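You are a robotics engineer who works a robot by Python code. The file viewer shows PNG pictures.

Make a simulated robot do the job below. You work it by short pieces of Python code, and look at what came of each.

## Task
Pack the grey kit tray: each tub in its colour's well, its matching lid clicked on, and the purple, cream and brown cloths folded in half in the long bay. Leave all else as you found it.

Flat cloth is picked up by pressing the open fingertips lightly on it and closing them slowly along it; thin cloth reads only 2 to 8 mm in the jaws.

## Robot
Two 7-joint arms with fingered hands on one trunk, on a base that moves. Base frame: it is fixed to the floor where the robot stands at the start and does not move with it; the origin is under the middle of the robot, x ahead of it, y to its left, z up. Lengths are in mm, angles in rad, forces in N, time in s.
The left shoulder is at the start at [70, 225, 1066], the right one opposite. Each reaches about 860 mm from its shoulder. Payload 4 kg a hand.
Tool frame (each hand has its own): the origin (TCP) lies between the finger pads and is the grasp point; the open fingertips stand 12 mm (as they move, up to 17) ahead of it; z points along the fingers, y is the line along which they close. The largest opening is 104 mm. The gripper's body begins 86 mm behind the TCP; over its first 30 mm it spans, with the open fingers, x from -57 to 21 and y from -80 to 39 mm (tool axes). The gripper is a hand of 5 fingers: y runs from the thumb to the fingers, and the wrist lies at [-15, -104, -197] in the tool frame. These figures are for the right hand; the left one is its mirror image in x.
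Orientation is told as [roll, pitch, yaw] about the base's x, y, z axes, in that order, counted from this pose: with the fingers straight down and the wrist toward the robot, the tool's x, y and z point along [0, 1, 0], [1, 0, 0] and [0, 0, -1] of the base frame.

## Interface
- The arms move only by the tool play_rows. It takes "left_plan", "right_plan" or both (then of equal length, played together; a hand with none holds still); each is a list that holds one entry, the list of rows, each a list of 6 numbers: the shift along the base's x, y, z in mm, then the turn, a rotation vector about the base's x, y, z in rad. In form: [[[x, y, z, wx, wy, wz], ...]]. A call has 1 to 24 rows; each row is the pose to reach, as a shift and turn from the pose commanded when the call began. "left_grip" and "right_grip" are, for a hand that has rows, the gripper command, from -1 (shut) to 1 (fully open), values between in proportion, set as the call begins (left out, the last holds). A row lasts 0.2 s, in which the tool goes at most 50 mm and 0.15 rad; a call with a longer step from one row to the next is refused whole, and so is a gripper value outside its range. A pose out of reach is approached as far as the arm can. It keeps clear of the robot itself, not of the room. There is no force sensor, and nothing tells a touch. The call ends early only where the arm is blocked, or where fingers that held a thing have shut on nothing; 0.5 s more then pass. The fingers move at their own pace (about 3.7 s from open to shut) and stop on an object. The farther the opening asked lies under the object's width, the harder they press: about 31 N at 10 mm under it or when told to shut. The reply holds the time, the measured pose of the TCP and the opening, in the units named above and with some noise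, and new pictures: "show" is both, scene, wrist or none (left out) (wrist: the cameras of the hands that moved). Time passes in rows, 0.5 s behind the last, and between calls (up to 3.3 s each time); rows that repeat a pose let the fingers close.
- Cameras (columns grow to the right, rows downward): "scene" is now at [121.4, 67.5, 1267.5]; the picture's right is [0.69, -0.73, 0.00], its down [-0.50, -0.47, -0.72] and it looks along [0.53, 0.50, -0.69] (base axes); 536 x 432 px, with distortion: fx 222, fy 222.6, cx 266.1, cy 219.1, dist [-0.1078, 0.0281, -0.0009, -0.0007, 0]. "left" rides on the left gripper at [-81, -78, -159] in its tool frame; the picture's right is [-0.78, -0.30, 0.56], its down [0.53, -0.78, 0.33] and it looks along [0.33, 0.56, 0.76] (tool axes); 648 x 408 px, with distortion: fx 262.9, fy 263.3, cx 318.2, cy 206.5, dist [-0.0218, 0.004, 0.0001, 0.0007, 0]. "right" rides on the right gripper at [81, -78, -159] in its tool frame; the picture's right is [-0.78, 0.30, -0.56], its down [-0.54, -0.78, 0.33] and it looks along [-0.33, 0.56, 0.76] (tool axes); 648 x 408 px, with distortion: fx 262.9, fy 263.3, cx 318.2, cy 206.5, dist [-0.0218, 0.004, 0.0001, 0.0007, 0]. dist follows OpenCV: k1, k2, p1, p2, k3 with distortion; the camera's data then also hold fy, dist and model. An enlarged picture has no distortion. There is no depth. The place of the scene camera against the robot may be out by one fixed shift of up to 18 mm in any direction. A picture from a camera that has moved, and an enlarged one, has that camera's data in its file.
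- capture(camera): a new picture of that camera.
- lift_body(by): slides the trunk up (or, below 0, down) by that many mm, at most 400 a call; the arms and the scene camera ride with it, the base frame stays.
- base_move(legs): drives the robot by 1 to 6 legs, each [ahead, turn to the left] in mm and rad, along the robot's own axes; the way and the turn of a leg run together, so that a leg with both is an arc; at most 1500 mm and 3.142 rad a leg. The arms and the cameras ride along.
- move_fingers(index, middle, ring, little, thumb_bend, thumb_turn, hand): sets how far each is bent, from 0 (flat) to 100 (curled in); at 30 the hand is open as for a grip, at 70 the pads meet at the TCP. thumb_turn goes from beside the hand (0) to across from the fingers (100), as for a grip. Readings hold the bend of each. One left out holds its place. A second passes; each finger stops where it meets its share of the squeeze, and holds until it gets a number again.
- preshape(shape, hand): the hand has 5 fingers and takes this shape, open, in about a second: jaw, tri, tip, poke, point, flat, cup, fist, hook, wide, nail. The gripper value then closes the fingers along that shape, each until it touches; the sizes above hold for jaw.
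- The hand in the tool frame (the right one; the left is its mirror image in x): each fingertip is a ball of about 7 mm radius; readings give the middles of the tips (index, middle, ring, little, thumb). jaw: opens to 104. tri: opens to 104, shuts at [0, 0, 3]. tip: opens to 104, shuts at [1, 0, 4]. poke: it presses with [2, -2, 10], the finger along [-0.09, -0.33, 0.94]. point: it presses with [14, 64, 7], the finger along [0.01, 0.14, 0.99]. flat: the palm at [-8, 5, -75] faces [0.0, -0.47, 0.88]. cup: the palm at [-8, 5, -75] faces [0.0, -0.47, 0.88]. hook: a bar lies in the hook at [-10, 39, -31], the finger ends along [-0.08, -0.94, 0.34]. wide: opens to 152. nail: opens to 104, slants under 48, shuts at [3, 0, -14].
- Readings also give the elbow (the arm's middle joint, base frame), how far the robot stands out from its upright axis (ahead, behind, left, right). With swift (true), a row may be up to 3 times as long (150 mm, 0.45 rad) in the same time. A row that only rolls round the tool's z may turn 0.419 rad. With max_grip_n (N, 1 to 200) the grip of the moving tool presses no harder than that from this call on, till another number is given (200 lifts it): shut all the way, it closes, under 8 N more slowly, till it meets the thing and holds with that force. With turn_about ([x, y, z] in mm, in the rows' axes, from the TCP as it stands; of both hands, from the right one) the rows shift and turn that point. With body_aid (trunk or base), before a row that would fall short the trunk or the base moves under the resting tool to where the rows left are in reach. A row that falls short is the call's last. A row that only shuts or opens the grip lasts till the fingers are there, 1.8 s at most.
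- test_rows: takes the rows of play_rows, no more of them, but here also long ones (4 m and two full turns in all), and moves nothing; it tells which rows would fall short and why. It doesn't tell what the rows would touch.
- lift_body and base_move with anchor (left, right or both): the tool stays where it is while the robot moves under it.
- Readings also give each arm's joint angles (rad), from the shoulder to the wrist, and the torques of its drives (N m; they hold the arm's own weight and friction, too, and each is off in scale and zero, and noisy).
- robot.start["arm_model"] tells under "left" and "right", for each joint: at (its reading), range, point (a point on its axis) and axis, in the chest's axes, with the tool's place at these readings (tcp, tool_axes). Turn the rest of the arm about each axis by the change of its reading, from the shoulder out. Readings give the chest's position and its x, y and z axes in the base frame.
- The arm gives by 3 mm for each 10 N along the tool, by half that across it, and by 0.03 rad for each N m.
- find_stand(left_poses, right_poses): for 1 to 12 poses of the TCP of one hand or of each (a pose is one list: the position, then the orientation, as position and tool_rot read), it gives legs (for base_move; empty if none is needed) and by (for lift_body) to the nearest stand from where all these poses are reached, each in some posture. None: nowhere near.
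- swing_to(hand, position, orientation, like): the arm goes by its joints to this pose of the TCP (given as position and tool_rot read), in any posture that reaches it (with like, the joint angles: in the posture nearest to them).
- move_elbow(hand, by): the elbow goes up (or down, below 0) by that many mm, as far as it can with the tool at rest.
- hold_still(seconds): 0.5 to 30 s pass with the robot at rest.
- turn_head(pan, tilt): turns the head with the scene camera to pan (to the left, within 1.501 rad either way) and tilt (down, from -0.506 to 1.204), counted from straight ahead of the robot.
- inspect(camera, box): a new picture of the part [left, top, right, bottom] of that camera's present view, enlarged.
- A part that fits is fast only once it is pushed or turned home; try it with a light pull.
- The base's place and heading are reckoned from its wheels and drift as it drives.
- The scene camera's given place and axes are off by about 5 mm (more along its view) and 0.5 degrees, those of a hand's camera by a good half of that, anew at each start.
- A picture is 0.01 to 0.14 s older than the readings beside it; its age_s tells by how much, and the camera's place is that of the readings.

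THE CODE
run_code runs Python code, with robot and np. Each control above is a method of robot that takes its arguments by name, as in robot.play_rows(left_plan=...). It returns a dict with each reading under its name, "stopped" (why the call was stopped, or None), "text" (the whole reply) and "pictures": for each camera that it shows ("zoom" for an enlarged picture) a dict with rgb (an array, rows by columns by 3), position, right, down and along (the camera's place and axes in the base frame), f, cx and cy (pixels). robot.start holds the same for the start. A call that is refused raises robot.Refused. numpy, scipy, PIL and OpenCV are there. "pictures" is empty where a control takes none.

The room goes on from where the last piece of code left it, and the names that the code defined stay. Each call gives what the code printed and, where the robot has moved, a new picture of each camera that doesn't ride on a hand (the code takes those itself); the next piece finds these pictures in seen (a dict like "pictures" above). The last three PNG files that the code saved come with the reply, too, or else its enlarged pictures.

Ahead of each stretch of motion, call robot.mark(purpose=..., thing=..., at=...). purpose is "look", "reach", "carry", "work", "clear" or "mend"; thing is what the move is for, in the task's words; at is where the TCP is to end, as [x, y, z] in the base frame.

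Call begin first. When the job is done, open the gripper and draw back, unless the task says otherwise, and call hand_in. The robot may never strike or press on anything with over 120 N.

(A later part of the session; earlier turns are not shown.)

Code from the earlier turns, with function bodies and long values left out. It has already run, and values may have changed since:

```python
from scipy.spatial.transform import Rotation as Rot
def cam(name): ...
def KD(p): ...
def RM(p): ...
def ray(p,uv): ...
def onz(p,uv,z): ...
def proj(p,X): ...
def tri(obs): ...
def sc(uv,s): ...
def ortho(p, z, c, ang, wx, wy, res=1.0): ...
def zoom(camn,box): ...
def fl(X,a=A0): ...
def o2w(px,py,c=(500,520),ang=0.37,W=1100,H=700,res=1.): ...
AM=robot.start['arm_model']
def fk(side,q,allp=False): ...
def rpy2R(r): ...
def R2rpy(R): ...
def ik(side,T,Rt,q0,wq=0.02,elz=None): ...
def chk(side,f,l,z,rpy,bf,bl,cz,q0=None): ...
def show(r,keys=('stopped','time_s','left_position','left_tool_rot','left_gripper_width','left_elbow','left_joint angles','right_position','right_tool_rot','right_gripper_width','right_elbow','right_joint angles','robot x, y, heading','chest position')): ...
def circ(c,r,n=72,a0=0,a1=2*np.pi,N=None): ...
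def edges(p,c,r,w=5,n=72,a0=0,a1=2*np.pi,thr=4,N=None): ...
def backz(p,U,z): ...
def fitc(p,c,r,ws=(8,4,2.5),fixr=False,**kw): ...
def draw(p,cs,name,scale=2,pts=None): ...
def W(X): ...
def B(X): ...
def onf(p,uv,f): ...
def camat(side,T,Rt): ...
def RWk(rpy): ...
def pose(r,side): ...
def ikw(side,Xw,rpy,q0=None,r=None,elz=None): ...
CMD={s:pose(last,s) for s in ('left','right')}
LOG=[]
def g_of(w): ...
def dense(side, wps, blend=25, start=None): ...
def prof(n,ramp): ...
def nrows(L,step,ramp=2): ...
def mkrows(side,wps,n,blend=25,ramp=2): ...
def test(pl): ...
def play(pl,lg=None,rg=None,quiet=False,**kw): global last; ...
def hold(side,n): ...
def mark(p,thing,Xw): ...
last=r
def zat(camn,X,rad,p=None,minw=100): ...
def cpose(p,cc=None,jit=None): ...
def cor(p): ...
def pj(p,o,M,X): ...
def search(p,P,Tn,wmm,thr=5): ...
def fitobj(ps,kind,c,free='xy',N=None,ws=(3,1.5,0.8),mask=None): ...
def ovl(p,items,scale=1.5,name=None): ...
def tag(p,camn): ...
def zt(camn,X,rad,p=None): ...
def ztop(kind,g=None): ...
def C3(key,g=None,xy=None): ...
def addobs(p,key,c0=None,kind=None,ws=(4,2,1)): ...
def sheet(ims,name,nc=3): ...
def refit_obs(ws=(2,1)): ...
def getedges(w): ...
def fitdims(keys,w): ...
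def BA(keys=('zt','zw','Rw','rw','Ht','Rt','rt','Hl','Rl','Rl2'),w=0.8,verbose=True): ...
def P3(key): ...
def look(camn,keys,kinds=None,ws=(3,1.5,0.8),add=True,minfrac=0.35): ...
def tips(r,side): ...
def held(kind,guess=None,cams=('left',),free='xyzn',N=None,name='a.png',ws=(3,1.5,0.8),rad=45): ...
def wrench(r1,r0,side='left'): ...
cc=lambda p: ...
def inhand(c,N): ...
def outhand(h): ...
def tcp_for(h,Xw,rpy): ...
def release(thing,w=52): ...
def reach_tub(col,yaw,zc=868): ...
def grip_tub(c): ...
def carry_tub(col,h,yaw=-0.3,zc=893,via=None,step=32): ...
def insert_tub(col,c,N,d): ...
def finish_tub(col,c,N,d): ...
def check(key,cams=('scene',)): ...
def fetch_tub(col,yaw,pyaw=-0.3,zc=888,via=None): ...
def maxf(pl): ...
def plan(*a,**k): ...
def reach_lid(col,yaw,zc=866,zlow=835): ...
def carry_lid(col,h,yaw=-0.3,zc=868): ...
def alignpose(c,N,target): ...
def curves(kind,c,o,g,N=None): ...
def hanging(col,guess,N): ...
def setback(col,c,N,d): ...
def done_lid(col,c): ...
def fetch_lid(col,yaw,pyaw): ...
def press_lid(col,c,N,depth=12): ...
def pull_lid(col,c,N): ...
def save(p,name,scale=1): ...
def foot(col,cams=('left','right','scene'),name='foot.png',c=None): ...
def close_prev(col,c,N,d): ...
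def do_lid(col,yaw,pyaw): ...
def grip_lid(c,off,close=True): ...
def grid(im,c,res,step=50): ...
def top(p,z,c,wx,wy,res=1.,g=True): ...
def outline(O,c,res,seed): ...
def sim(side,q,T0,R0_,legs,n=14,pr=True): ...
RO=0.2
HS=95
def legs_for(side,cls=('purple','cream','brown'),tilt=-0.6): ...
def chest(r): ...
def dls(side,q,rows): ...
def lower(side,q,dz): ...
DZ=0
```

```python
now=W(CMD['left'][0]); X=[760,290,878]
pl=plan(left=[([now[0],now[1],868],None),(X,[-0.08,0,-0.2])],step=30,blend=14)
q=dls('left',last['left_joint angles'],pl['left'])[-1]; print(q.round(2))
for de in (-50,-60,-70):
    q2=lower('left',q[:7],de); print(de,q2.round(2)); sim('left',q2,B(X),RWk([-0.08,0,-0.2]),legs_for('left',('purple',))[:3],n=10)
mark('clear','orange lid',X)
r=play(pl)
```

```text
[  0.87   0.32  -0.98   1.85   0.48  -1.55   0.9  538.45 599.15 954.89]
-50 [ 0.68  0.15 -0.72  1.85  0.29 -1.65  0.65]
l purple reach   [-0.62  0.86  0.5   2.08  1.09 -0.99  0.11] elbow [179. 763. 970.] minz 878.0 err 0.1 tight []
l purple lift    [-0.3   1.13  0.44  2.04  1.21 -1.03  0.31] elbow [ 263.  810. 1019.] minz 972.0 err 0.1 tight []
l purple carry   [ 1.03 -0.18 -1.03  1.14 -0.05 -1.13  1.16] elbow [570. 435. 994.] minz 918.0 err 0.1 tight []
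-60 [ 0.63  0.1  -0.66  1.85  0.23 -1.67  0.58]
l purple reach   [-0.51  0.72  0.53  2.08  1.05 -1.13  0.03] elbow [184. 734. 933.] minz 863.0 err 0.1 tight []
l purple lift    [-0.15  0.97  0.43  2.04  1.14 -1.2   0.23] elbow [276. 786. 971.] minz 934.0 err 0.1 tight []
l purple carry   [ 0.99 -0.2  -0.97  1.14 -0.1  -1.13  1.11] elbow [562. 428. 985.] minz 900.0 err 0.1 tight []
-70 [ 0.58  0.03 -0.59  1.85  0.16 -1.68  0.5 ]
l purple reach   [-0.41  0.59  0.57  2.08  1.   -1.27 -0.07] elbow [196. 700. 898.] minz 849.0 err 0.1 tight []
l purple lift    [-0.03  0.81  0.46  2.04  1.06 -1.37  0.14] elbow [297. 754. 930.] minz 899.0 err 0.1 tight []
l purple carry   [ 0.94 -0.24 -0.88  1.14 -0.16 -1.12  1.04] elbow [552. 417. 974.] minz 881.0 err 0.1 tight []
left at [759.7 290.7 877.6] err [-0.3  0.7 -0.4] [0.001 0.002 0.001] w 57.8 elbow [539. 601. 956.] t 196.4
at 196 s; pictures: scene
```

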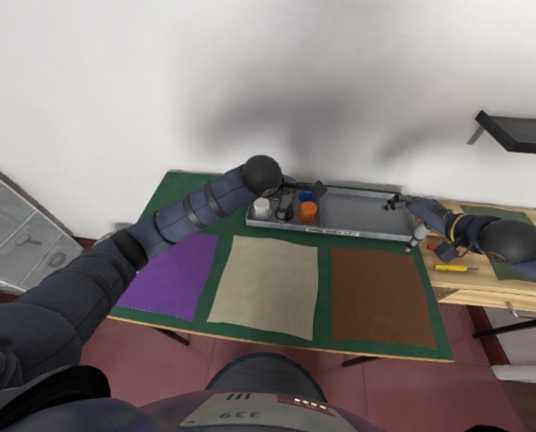

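```python
mark('reach','purple cloth',[593,700,815])
r=robot.move_elbow(hand='left',by=-63); print(r['stopped'],r['left_joint angles'],W(r['left_elbow']),W(r['left_position']))
r=robot.preshape(shape='tip',hand='left'); print(r['left_fingertips'],r['left_bend'])
r=robot.preshape(shape='tip',hand='right'); print(r['right_fingertips'],r['right_bend']); last=r
def cambox(side,T,R):
    m=1 if side=='right' else -1
    o=np.array([81*m,-78,-159.]); a=np.array([-.33*m,.56,.76]); u=np.array([-.78,.3*m,-.56*m]); v=np.array([-.54*m,-.78,.33])
    return np.array([T+R@(o+i*22*u+j*22*v-k*a) for i in (-1,1) for j in (-1,1) for k in (-1,25)])
for ro in (0.12,0.16,0.2):
    print(ro,W(cambox('left',B([594,700,793]),RWk([-ro,0,0])))[:,1].min()-W(cambox('right',B([594,510,793]),RWk([ro,0,0])))[:,1].max())
pl=plan(left=[([610,680,850],[-RO,0,0]),([593,700,815],[-RO,0,0])],right=[([610,490,850],[RO,0,0]),([593,510,815],[RO,0,0])],blend=40,step=40,ramp=3)
print(len(pl['left'])); r=test(pl)
for s_ in pl: o=dls(s_,last[s_+'_joint angles'],pl[s_]); print(o[-1].round(2),o[:,9].min())
```

```text
None [0.641, 0.11, -0.674, 1.845, 0.239, -1.667, 0.6] [497.383 534.571 897.   ] [759.655 290.335 877.5  ]
[[-1.2, 57.0, 3.4], [9.5, -4.1, -42.9], [26.0, -8.1, -54.7], [36.1, -7.9, -62.1], [0.2, -58.8, 2.7]] [31.0, 90.0, 95.0, 96.0, 33.0, 97.0]
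[[0.2, 56.2, 2.9], [-9.1, -3.3, -43.5], [-25.1, -8.3, -51.6], [-36.6, -9.7, -55.9], [-0.6, -58.6, 1.4]] [31.0, 90.0, 92.0, 92.0, 30.0, 97.0]
0.12 -3.4726088132163113
0.16 11.546750602729617
0.2 26.851597149715076
17
every row is in reach
left fingertips at the last pose, as now bent (base frame): [[348.0, 889.0, 813.0], [283.0, 885.0, 859.0], [273.0, 899.0, 864.0], [269.0, 910.0, 868.0], [238.0, 847.0, 813.0]]
right fingertips at the last pose, as now bent (base frame): [[417.0, 713.0, 812.0], [368.0, 674.0, 855.0], [369.0, 657.0, 860.0], [373.0, 644.0, 864.0], [309.0, 670.0, 813.0]]
[ -0.45   0.68   0.58   2.12   1.05  -1.25   0.02 191.56 723.24 919.55] 877.3211161041196
[  0.96  -0.22  -1.58   1.64  -2.84   1.69  -1.34 550.72 153.97 968.28] 968.2761075457441
at 199 s; pictures: scene
```

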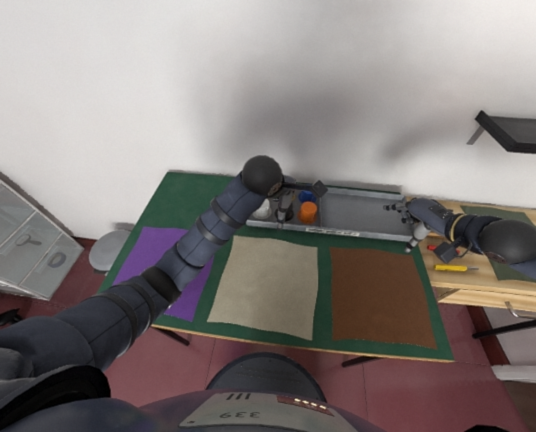

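```python
r=play(pl,lg=58,rg=58,max_grip_n=10)
for s_ in ('left','right'): print(r[s_+'_fingertips'],r[s_+'_joint angles'],W(tips(r,s_))[[0,4]].round(1).tolist())
L6=tag(cam('left'),'left'); R6=tag(cam('right'),'right'); S6=zt('scene',B([593,605,782]),200)
sheet([L6['rgb'],R6['rgb'],S6['rgb']],'a.png',2)
sheet([top(p,782.5,(593,605),360,360,0.7) for p in (L6,R6,S6)],'b.png',3)
```

```text
left at [592.2 700.6 814.6] err [-0.8  0.6 -0.4] [ 0.001 -0.    -0.001] w 59.1 elbow [179. 761. 967.] t 203.6
right at [592.5 510.  815. ] err [-0.5 -0.   0. ] [ 0.001 -0.002  0.006] w 58.4 elbow [ 572.  155. 1004.] t 203.6
[[-0.2, 36.1, 4.1], [9.4, -4.1, -47.5], [24.8, -7.5, -55.2], [36.1, -7.3, -60.6], [0.1, -37.2, 2.9]] [-0.606, 0.843, 0.567, 2.121, 1.114, -1.068, 0.12] [[628.3, 699.6, 810.6], [555.0, 700.2, 811.7]]
[[0.3, 35.8, 3.8], [-9.1, -3.6, -47.0], [-24.6, -7.7, -55.9], [-36.2, -7.7, -61.7], [-0.1, -37.1, 3.3]] [1.096, -0.23, -1.688, 1.644, -2.707, 1.639, -1.211] [[628.3, 511.2, 811.4], [555.4, 510.3, 811.7]]
at 204 s; pictures: scene, a.png, b.png
```

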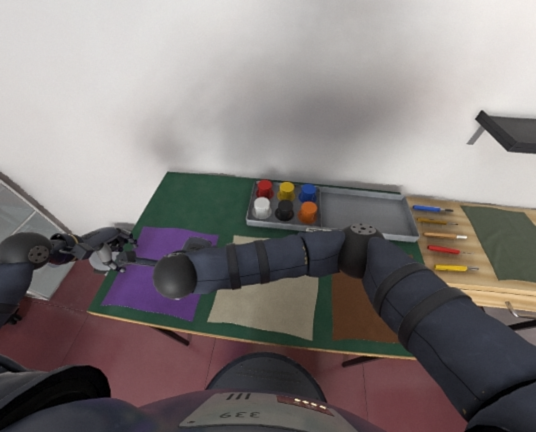

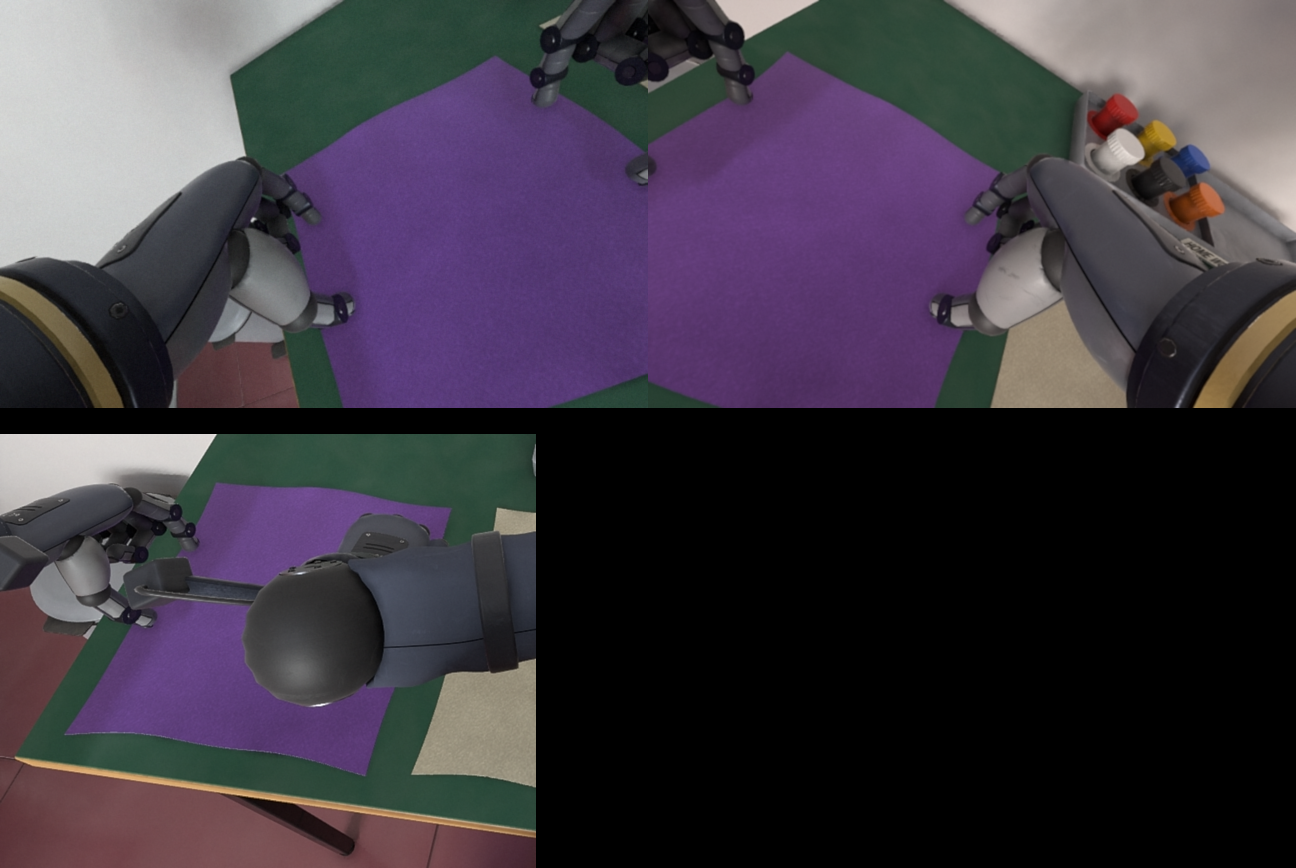

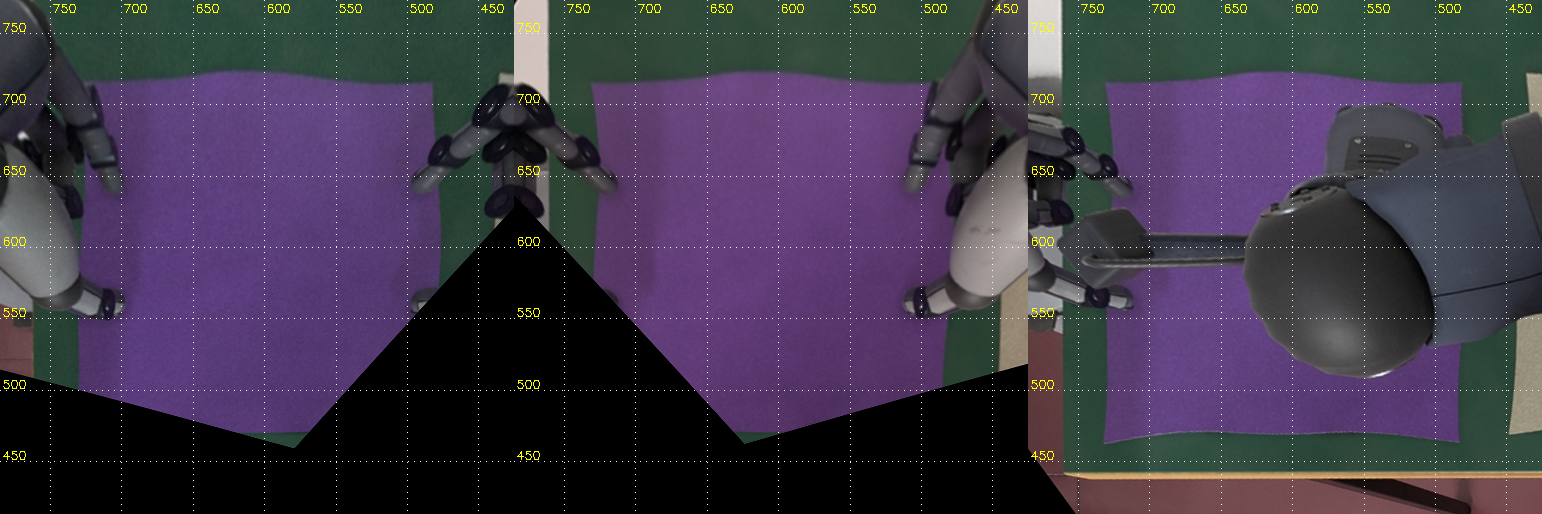

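```python
r_free=last
mark('reach','purple cloth',[592.5,700,791])
r=play(plan(left=[([592.8,699.6,791],None)],right=[([592.5,510,791],None)],step=9,ramp=2))
for s_ in ('left','right'): print(W(tips(r,s_))[[0,4]].round(1).tolist(),wrench(r,r_free,s_))
def handviews(name='a.png',rad=60,dz=0,other=False):
    ims=[]
    for cn,s_ in (('left','left'),('right','right'),('left','right'),('right','left'))[:4 if other else 2]:
        ims.append(zt(cn,pose(last,s_)[0]+[0,0,dz],rad)['rgb'])
    sheet(ims,name,2)
handviews(other=True)
```

```text
left at [593.5 699.7 792.8] err [0.7 0.1 1.8] [ 0.001 -0.002 -0.001] w 59.1 elbow [179. 756. 961.] t 204.8
right at [592.4 510.1 792.3] err [-0.1  0.1  1.3] [ 0.002 -0.003  0.006] w 58.7 elbow [568. 155. 996.] t 204.8
[[629.6, 698.6, 788.9], [556.3, 699.3, 789.9]] (array([-1.5,  1.5,  6. ]), array([-0.12,  0.33, -0.04]))
[[628.2, 511.4, 788.7], [555.3, 510.5, 788.9]] (array([-0.4, -3.2,  3.6]), array([ 0.26, -0.2 ,  0.36]))
at 205 s; pictures: scene, a.png
```

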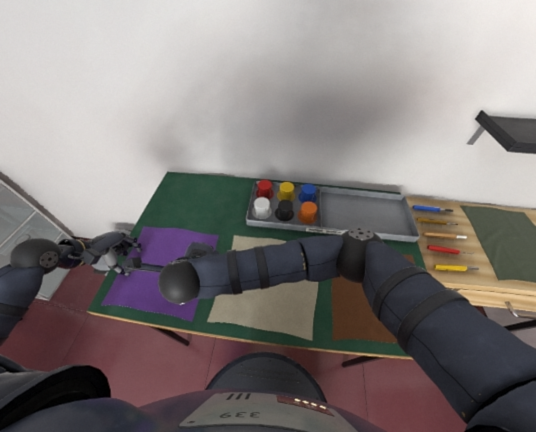

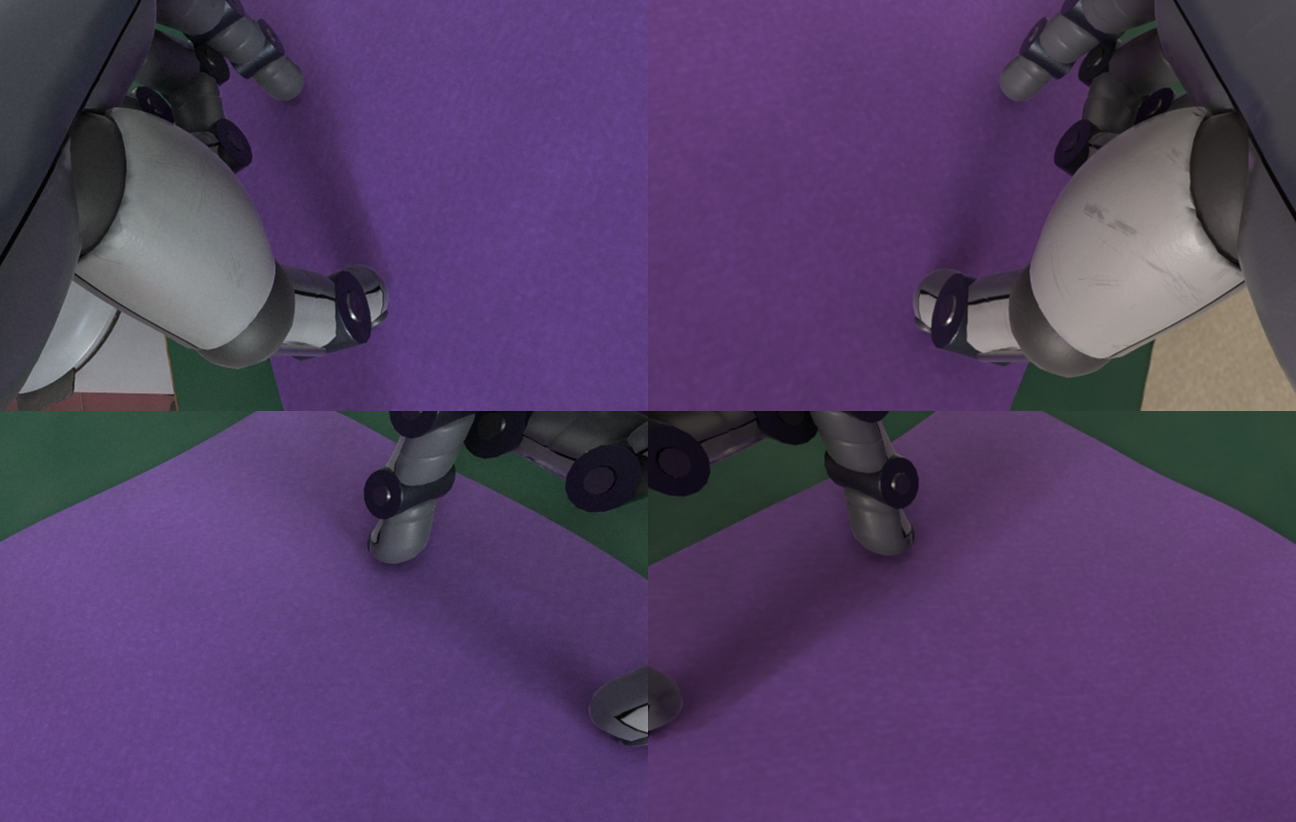

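```python
mark('work','purple cloth',[592.5,700,791])
dn=np.array([[0,0,-0.6,0,0,0.]]*1)
r=play({'left':dn,'right':dn},lg=28,rg=28,max_grip_n=7)
for s_ in ('left','right'): print(W(tips(r,s_))[[0,4]].round(1).tolist(),wrench(r,r_free,s_))
def clothviews(c,z=782.5):
    L=tag(cam('left'),'left'); R_=tag(cam('right'),'right'); S=zt('scene',B([c[0],c[1],z]),200)
    sheet([L['rgb'],R_['rgb'],S['rgb']],'a.png',3)
    sheet([top(p,z,c,360,360,0.7) for p in (L,R_,S)],'b.png',3); return L,R_,S
clothviews((593,605));
```

```text
left at [593.2 699.8 793.4] err [0.4 0.2 3. ] [ 0.001 -0.    -0.001] w 28.7 elbow [179. 756. 961.] t 206.8
right at [591.2 509.3 791.4] err [-1.3 -0.7  1. ] [ 0.002  0.002 -0.003] w 20.5 elbow [568. 155. 995.] t 206.8
STOPPED stopped in row 1 (left hand): the held thing left the tool; the commanded pose is now the measured one 
 time_s: 206.8
left_position: [294.3, 868.9, 793.4]
left_tool_rot: [-0.199, 0.0, 0.375]
left_gripper_width: 28.7
left_shape: tip
left_bend: [59.0, 93.0, 95.0, 96.0, 60.0, 100.0]
left_fingertips: [[-0.7, 21.3, 3.6], [8.6, -2.8, -47.4], [24.8, -7.6, -55.2], [36.1, -8.4, -62.2], [0.2, -21.6, 3.1]]
left_joint angles: [-0.593, 0.824, 0.511, 2.084, 1.086, -1.025, 0.094]
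left_joint torques: [0.96, 5.93, 6.58, 3.06, 0.0, 0.49, -0.17]
left_elbow: [-112.0, 769.0, 961.0]
right_position: [362.5, 691.0, 791.4]
right_tool_rot: [0.202, 0.002, 0.374]
right_gripper_width: 20.5
right_shape: tip
right_bend: [67.0, 98.0, 99.0, 100.0, 60.0, 100.0]
right_fingertips: [[0.4, 10.8, 3.5], [-8.7, -2.7, -54.5], [-25.8, -6.1, -60.4], [-36.5, -6.8, -66.7], [1.0, -19.3, 1.5]]
right_joint angles: [1.066, -0.229, -1.73, 1.609, -2.731, 1.599, -1.185]
right_joint torques: [14.52, -7.01, 7.64, 4.51, -0.84, 0.18, -0.18]
right_elbow: [471.0, 353.0, 995.0]
left joints allow a turn about the tool's z of: [3.316, -1.396]
right joints allow a turn about the tool's z of: [0.175, -1.92]
trunk travel left (down, up): [-646.0, 294.0]
robot x, y, heading: [102.8, 343.4, 0.388]
stands out: [420.0, 270.0, 550.0, 310.0]
chest position: [100.6, 344.3, 1150.8]
chest axes: [[0.9266, 0.3761, 0.0002], [-0.3761, 0.9266, 0.0], [-0.0002, -0.0001, 1.0]]
head pan, tilt: [0.119, 0.901]
stopped in row 1 (left hand): the held thing left the tool; the commanded pose is now the measured one
Traceback (most recent call last):
  File "code65", line 4, in <module>
    r=play({'left':dn,'right':dn},lg=28,rg=28,max_grip_n=7)
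  File "code18", line 52, in play
    if r['stopped']: print('STOPPED',r['stopped'],'\n',r['text']); raise RuntimeError('stopped')
                                                                   ^^^^^^^^^^^^^^^^^^^^^^^^^^^^^
RuntimeError: stopped
at 207 s; pictures: scene
```

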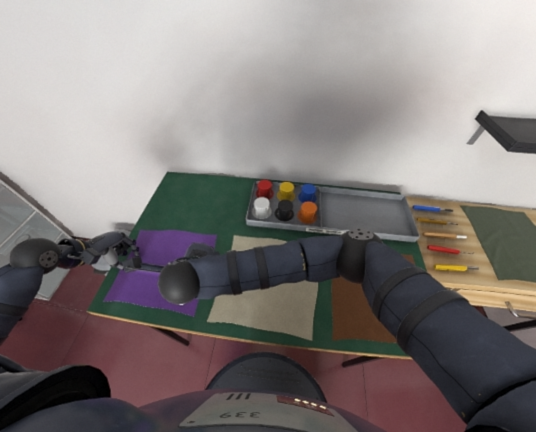

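```python
def clothviews(c,z=782.5):
    L=tag(cam('left'),'left'); R_=tag(cam('right'),'right'); S=zt('scene',B([c[0],c[1],z]),200)
    sheet([L['rgb'],R_['rgb'],S['rgb']],'a.png',3)
    sheet([top(p,z,c,360,360,0.7) for p in (L,R_,S)],'b.png',3); return L,R_,S
clothviews((593,605)); handviews('c.png',other=True)
for s_ in ('left','right'): print(W(tips(last,s_))[[0,4]].round(1).tolist(),wrench(last,r_free,s_))
```

```text
[[614.5, 698.4, 790.0], [571.6, 699.5, 790.3]] (array([5.2, 0.5, 2.4]), array([-0.14,  1.11, -0.05]))
[[602.0, 510.4, 788.0], [571.9, 510.6, 790.2]] (array([ 0.4, -3.4,  1.4]), array([0.6 , 0.42, 0.36]))
at 207 s; pictures: a.png, b.png, c.png
```

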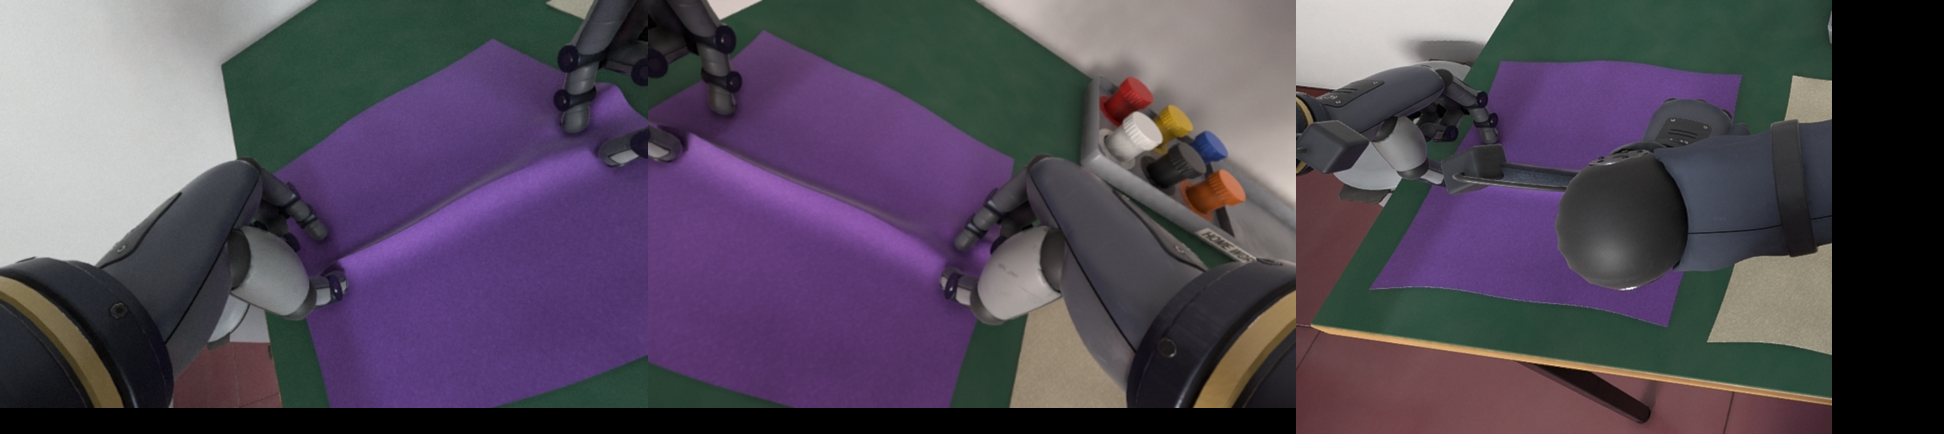

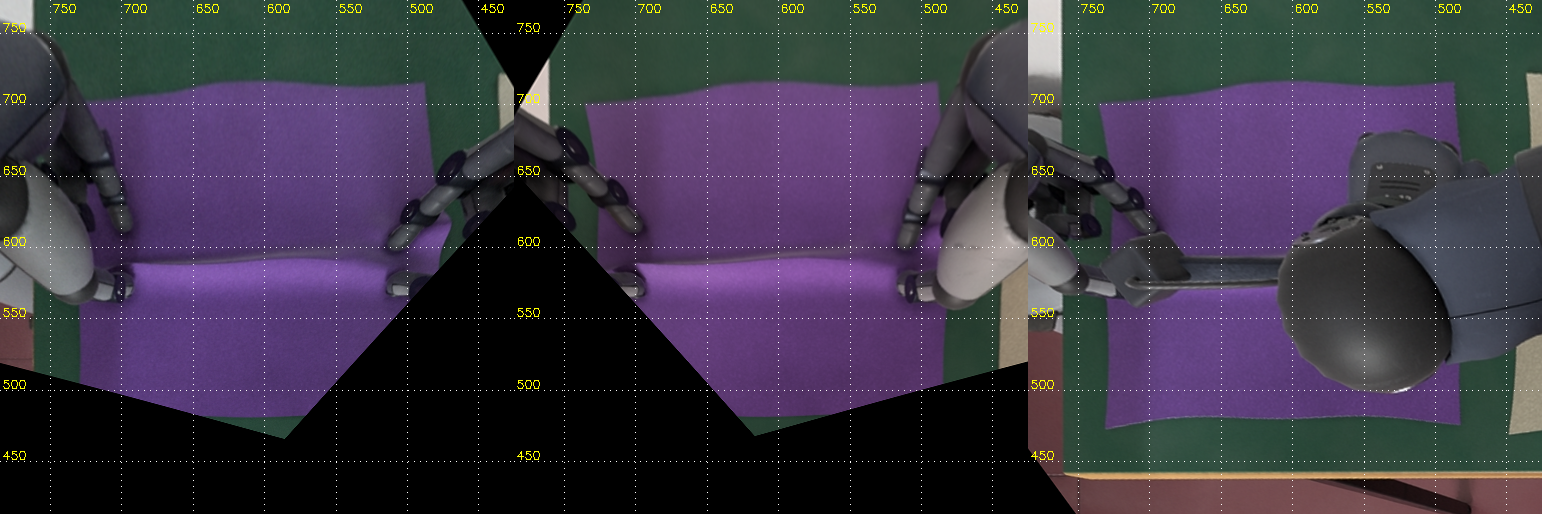

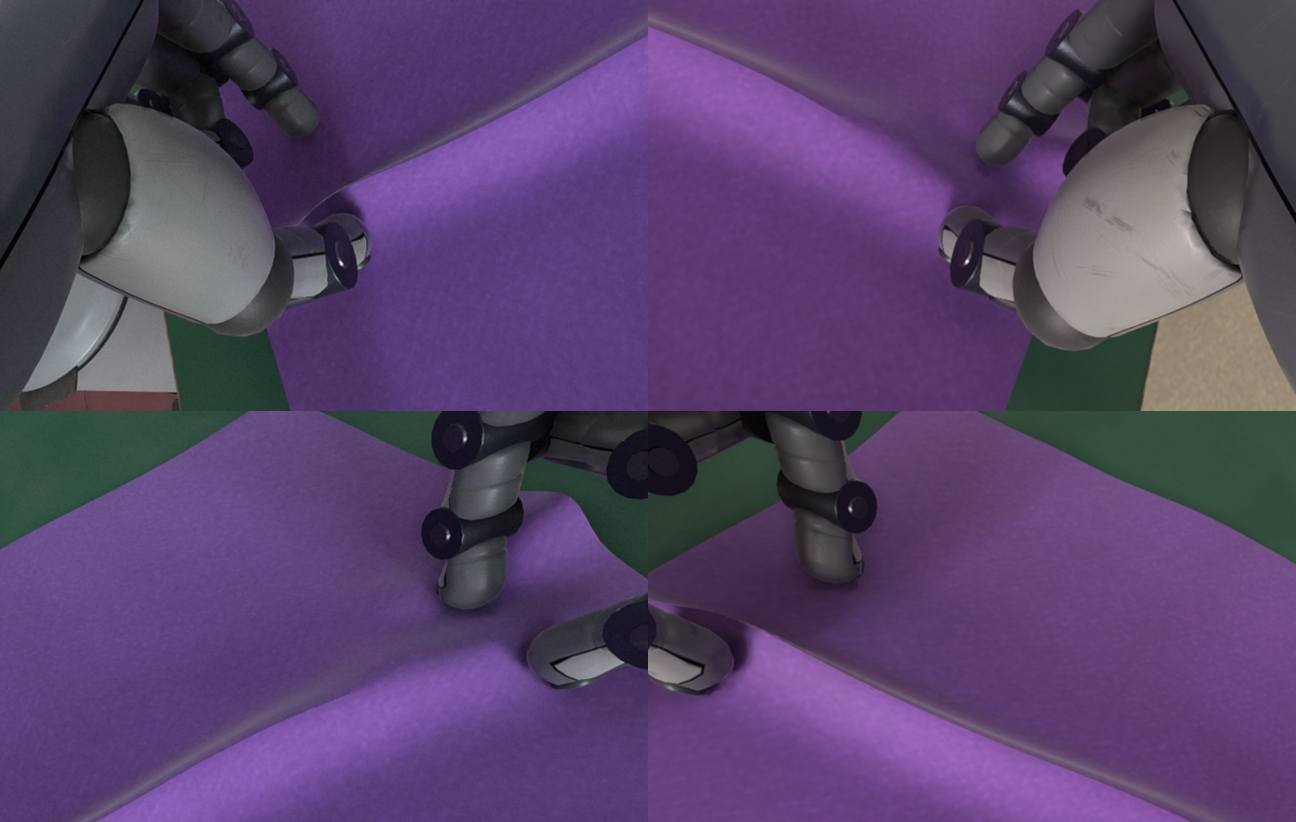

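```python
def resync(sides=('left','right')):
    for s_ in sides: CMD[s_]=pose(last,s_)
resync()
mark('mend','purple cloth',[597,510,790.5])
r=play(plan(right=[([592,510,806],[RO,0.012,0]),([597,510,812],[RO,0.012,0])],n=5,ramp=1,blend=3),rg=60,max_grip_n=200)
rR_free=r; print(r['right_fingertips'])
clothviews((593,605)); handviews('c.png',other=True,dz=-15)
```

```text
right at [597.6 509.7 812. ] err [ 0.6 -0.3  0. ] [ 0.002 -0.003 -0.004] w 60.4 elbow [ 573.  155. 1006.] t 208.3
[[0.0, 36.8, 4.4], [-8.0, -3.8, -47.0], [-24.2, -7.1, -56.3], [-35.9, -9.0, -63.0], [0.2, -38.1, 3.6]]
at 208 s; pictures: scene, a.png, b.png, c.png
```

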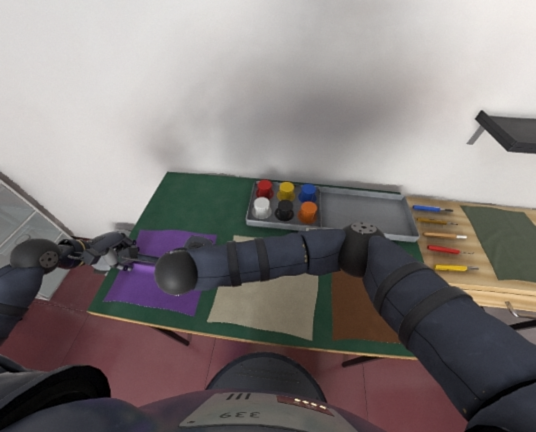

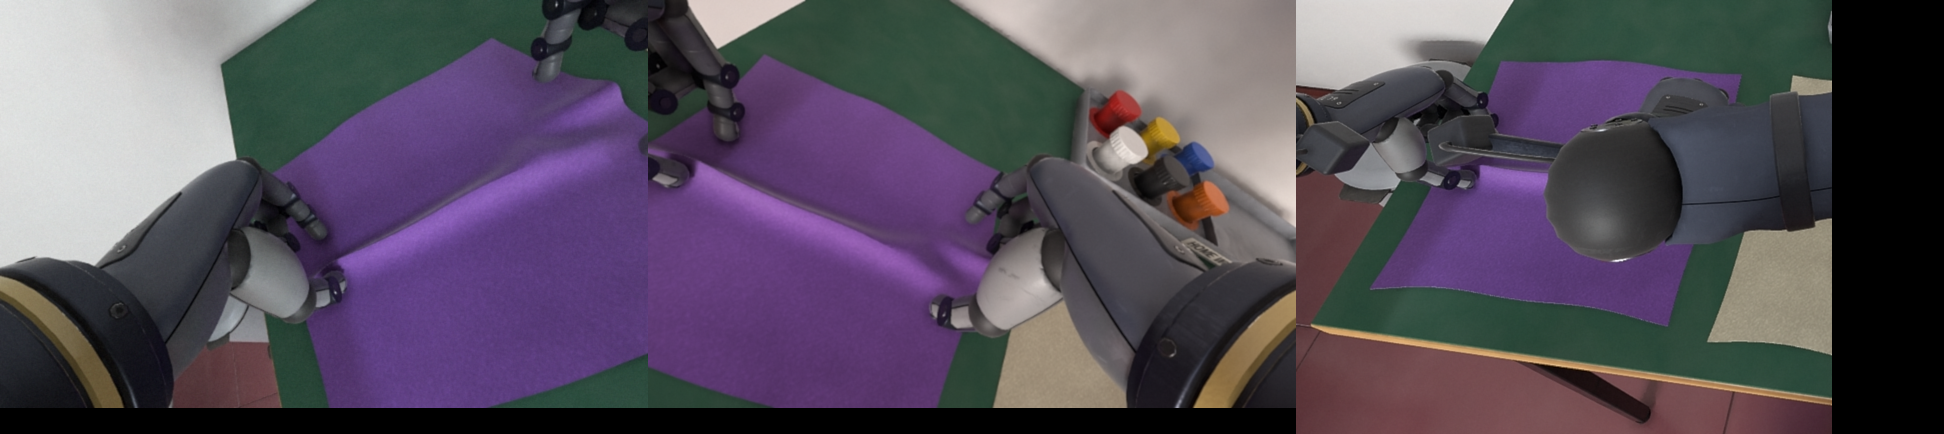

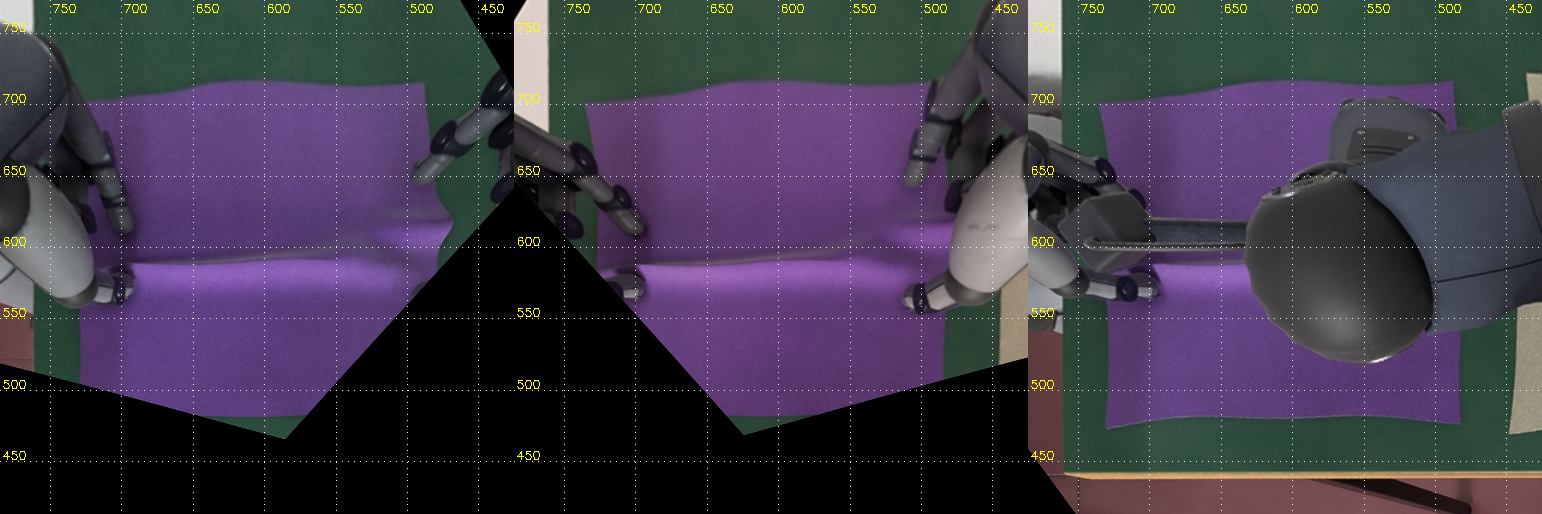

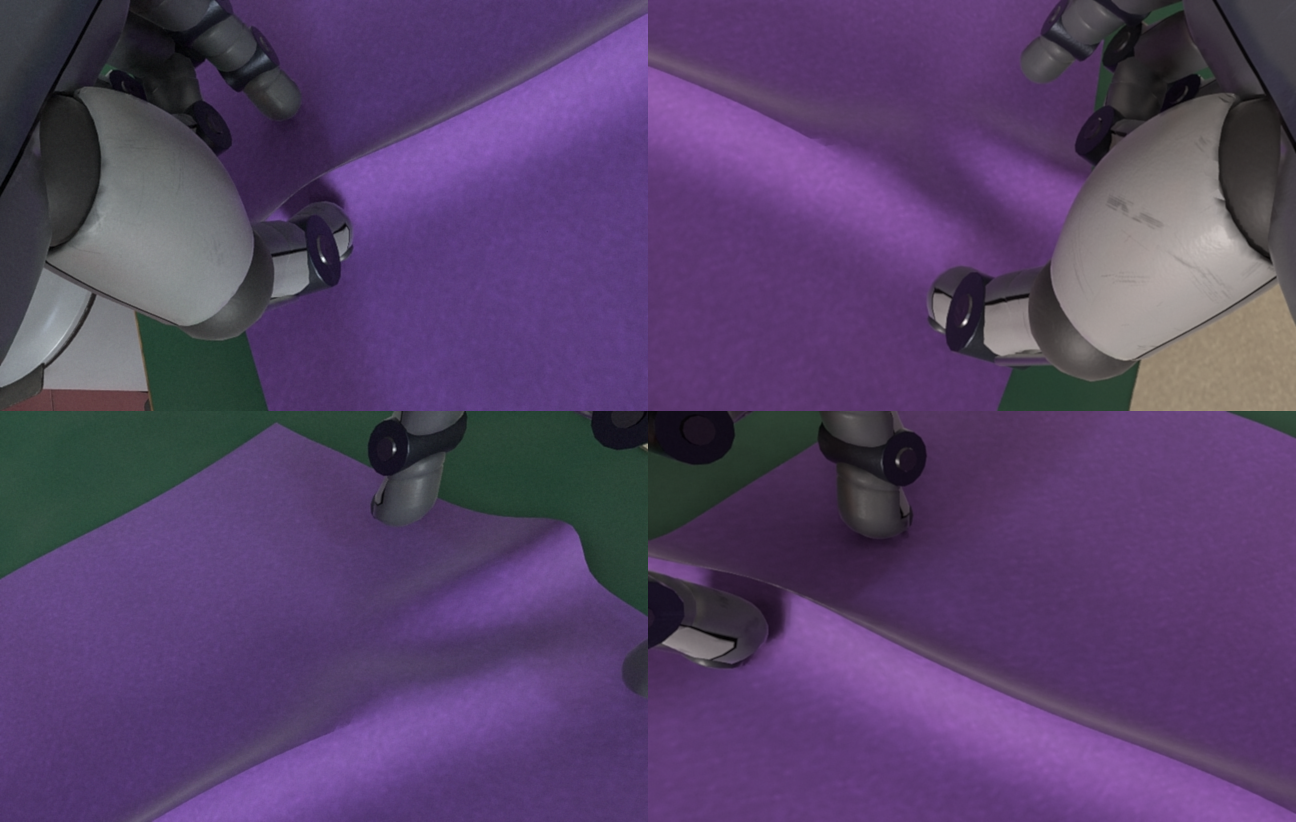

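```python
def play(pl,lg=None,rg=None,quiet=False,soft=False,**kw):
    global last
    a={k+'_plan':[np.round(v,5).tolist()] for k,v in pl.items()}
    if lg is not None: a['left_grip']=g_of(lg)
    if rg is not None: a['right_grip']=g_of(rg)
    r=robot.play_rows(**a,**kw); last=r; LOG.append(r)
    for k,v in pl.items():
        CMD[k]=(CMD[k][0]+v[-1,:3],Rot.from_rotvec(v[-1,3:]).as_matrix()@CMD[k][1])
        T,R=pose(r,k); e=W(T-CMD[k][0]); er=W(Rot.from_matrix(R@CMD[k][1].T).as_rotvec())
        if not quiet or r['stopped']: print(k,'at',W(T).round(1),'err',e.round(1),er.round(3),'w',r[k+'_gripper_width'],'elbow',W(r[k+'_elbow']).round(),'t',r['time_s'])
    if r['stopped']:
        print('STOPPED',r['stopped'])
        if 'measured' in r['stopped']: resync(list(pl))
        if not soft: raise RuntimeError('stopped')
    return r
def tp(): 
    for s_ in ('left','right'): print(' ',s_,'index/thumb',W(tips(last,s_))[[0,4]].round(1).tolist(),np.array(last[s_+'_bend'])[[0,4]])
nl=W(CMD['left'][0])
r=play(plan(right=[([596.3,510,789.8],None)],left=[([nl[0],nl[1],791],None)],step=9,ramp=2),rg=53,max_grip_n=20); tp()
r=play(hold('right',1),rg=28,soft=True); tp()
clothviews((593,605)); handviews('c.png',other=True)
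```

```text
left at [593.2 699.5 792.8] err [ 0.1 -0.4  1.8] [0.    0.002 0.002] w 31.0 elbow [180. 757. 961.] t 209.8
right at [596.3 509.8 791.8] err [-0.  -0.2  2. ] [ 0.004 -0.007 -0.005] w 51.2 elbow [569. 156. 998.] t 209.8
  left index/thumb [[614.5, 698.1, 789.4], [571.6, 699.1, 789.8]] [59. 58.]
  right index/thumb [[629.3, 510.9, 788.3], [562.6, 511.2, 789.6]] [50. 50.]
right at [596.7 510.  789.6] err [ 0.4  0.  -0.2] [ 0.002 -0.005 -0.003] w 23.8 elbow [569. 156. 998.] t 210.7
  left index/thumb [[614.3, 698.0, 789.4], [571.4, 698.9, 789.8]] [59. 58.]
  right index/thumb [[603.0, 512.5, 789.5], [588.9, 510.8, 791.1]] [71. 63.]
at 211 s; pictures: scene, a.png, b.png, c.png
```

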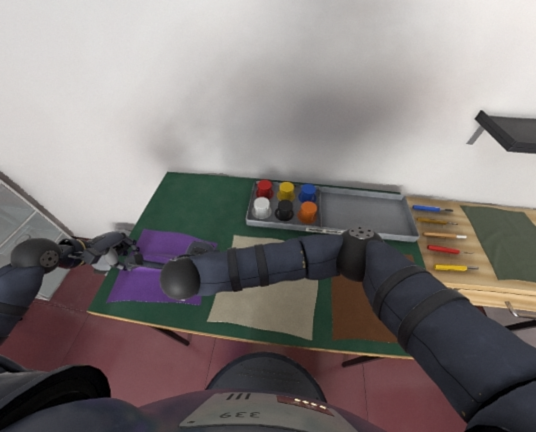

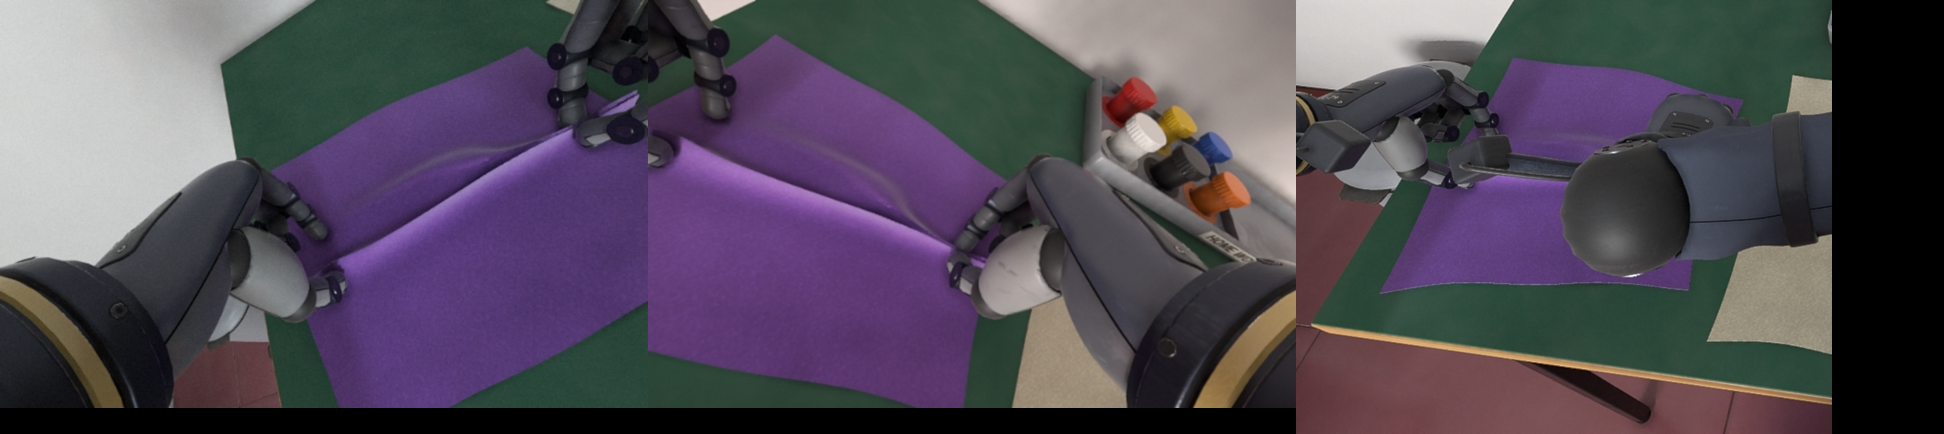

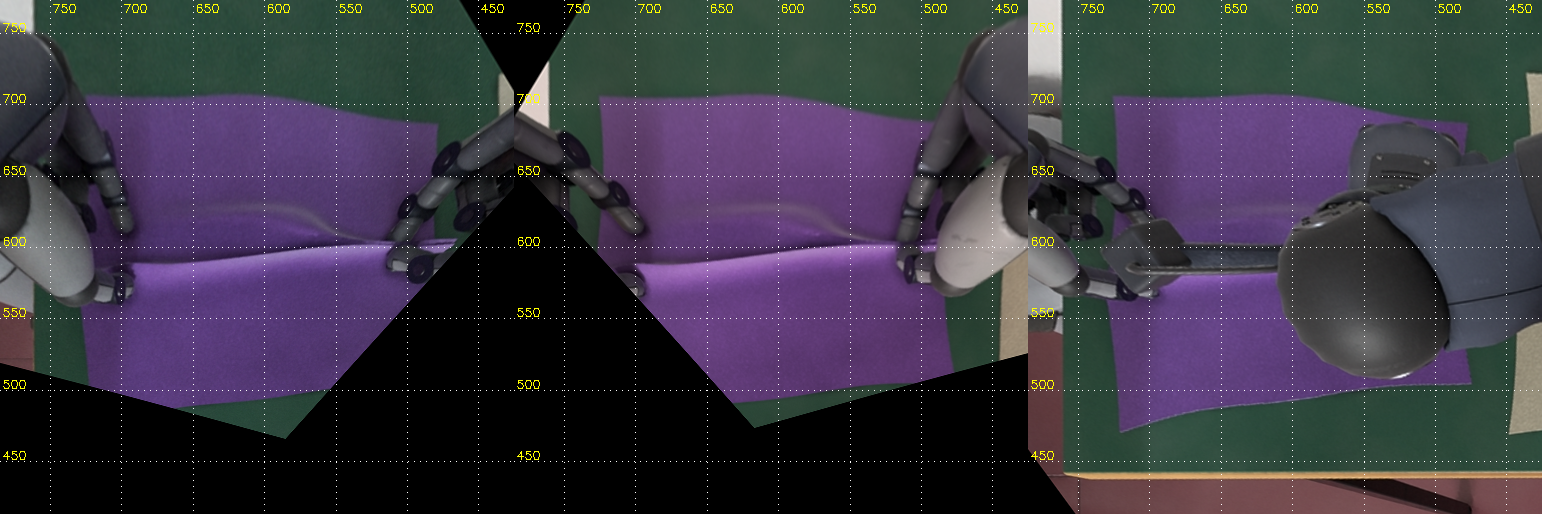

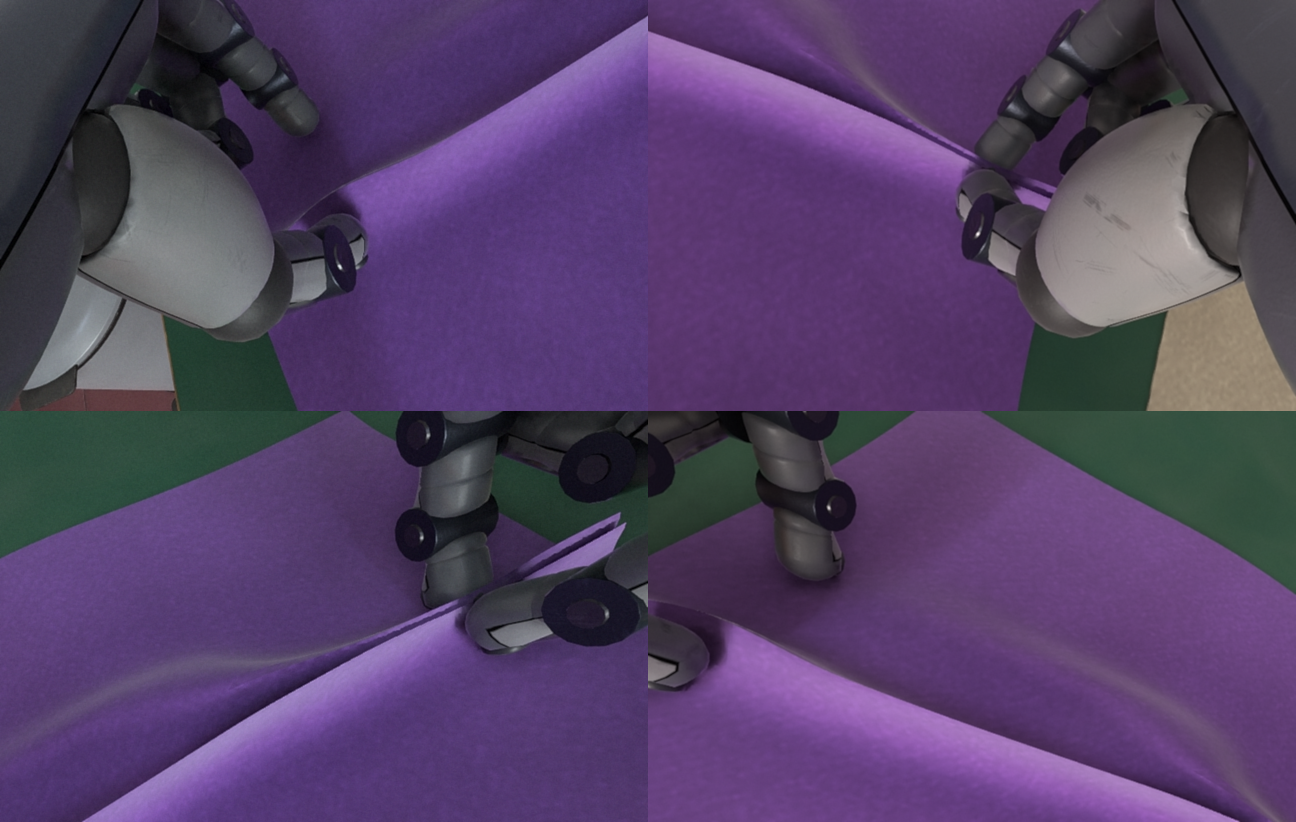

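```python
nl=W(CMD['left'][0]); mark('mend','purple cloth',[588.3,700,790.3])
R_=RWk([-RO,0.008,0])
play(plan(left=[([nl[0]-2,nl[1],798],R_),([588.3,nl[1],797],R_)],n=3,ramp=1,blend=1),lg=43)
play(plan(left=[([588.3,nl[1],790.2],R_)],n=3,ramp=1)); tp()
mark('work','purple cloth',[588.3,700,790.3])
r=play(hold(['left','right'],1),lg=0,rg=0,soft=True); tp()
clothviews((593,605)); handviews('c.png',other=True)
```

```text
left at [588.4 700.  795.8] err [ 0.1  0.2 -1.2] [0.001 0.003 0.   ] w 44.2 elbow [177. 757. 963.] t 211.8
left at [588.7 700.  792.7] err [0.4 0.1 2.5] [ 0.001 -0.003  0.   ] w 44.2 elbow [176. 755. 962.] t 212.9
  left index/thumb [[616.2, 698.9, 788.0], [559.2, 699.9, 790.0]] [53. 53.]
  right index/thumb [[604.9, 512.2, 788.6], [586.0, 511.0, 789.6]] [69. 66.]
left at [587.5 699.9 790.8] err [-0.8  0.1  0.6] [0.001 0.002 0.   ] w 16.2 elbow [176. 755. 962.] t 215.4
right at [596.  510.  790.6] err [-0.3 -0.   0.8] [ 0.002 -0.003 -0.003] w 7.3 elbow [569. 156. 998.] t 215.4
  left index/thumb [[595.1, 697.6, 790.5], [580.5, 698.7, 789.5]] [71. 67.]
  right index/thumb [[601.9, 512.1, 789.0], [587.6, 510.9, 788.8]] [71. 67.]
at 215 s; pictures: scene, a.png, b.png, c.png
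```

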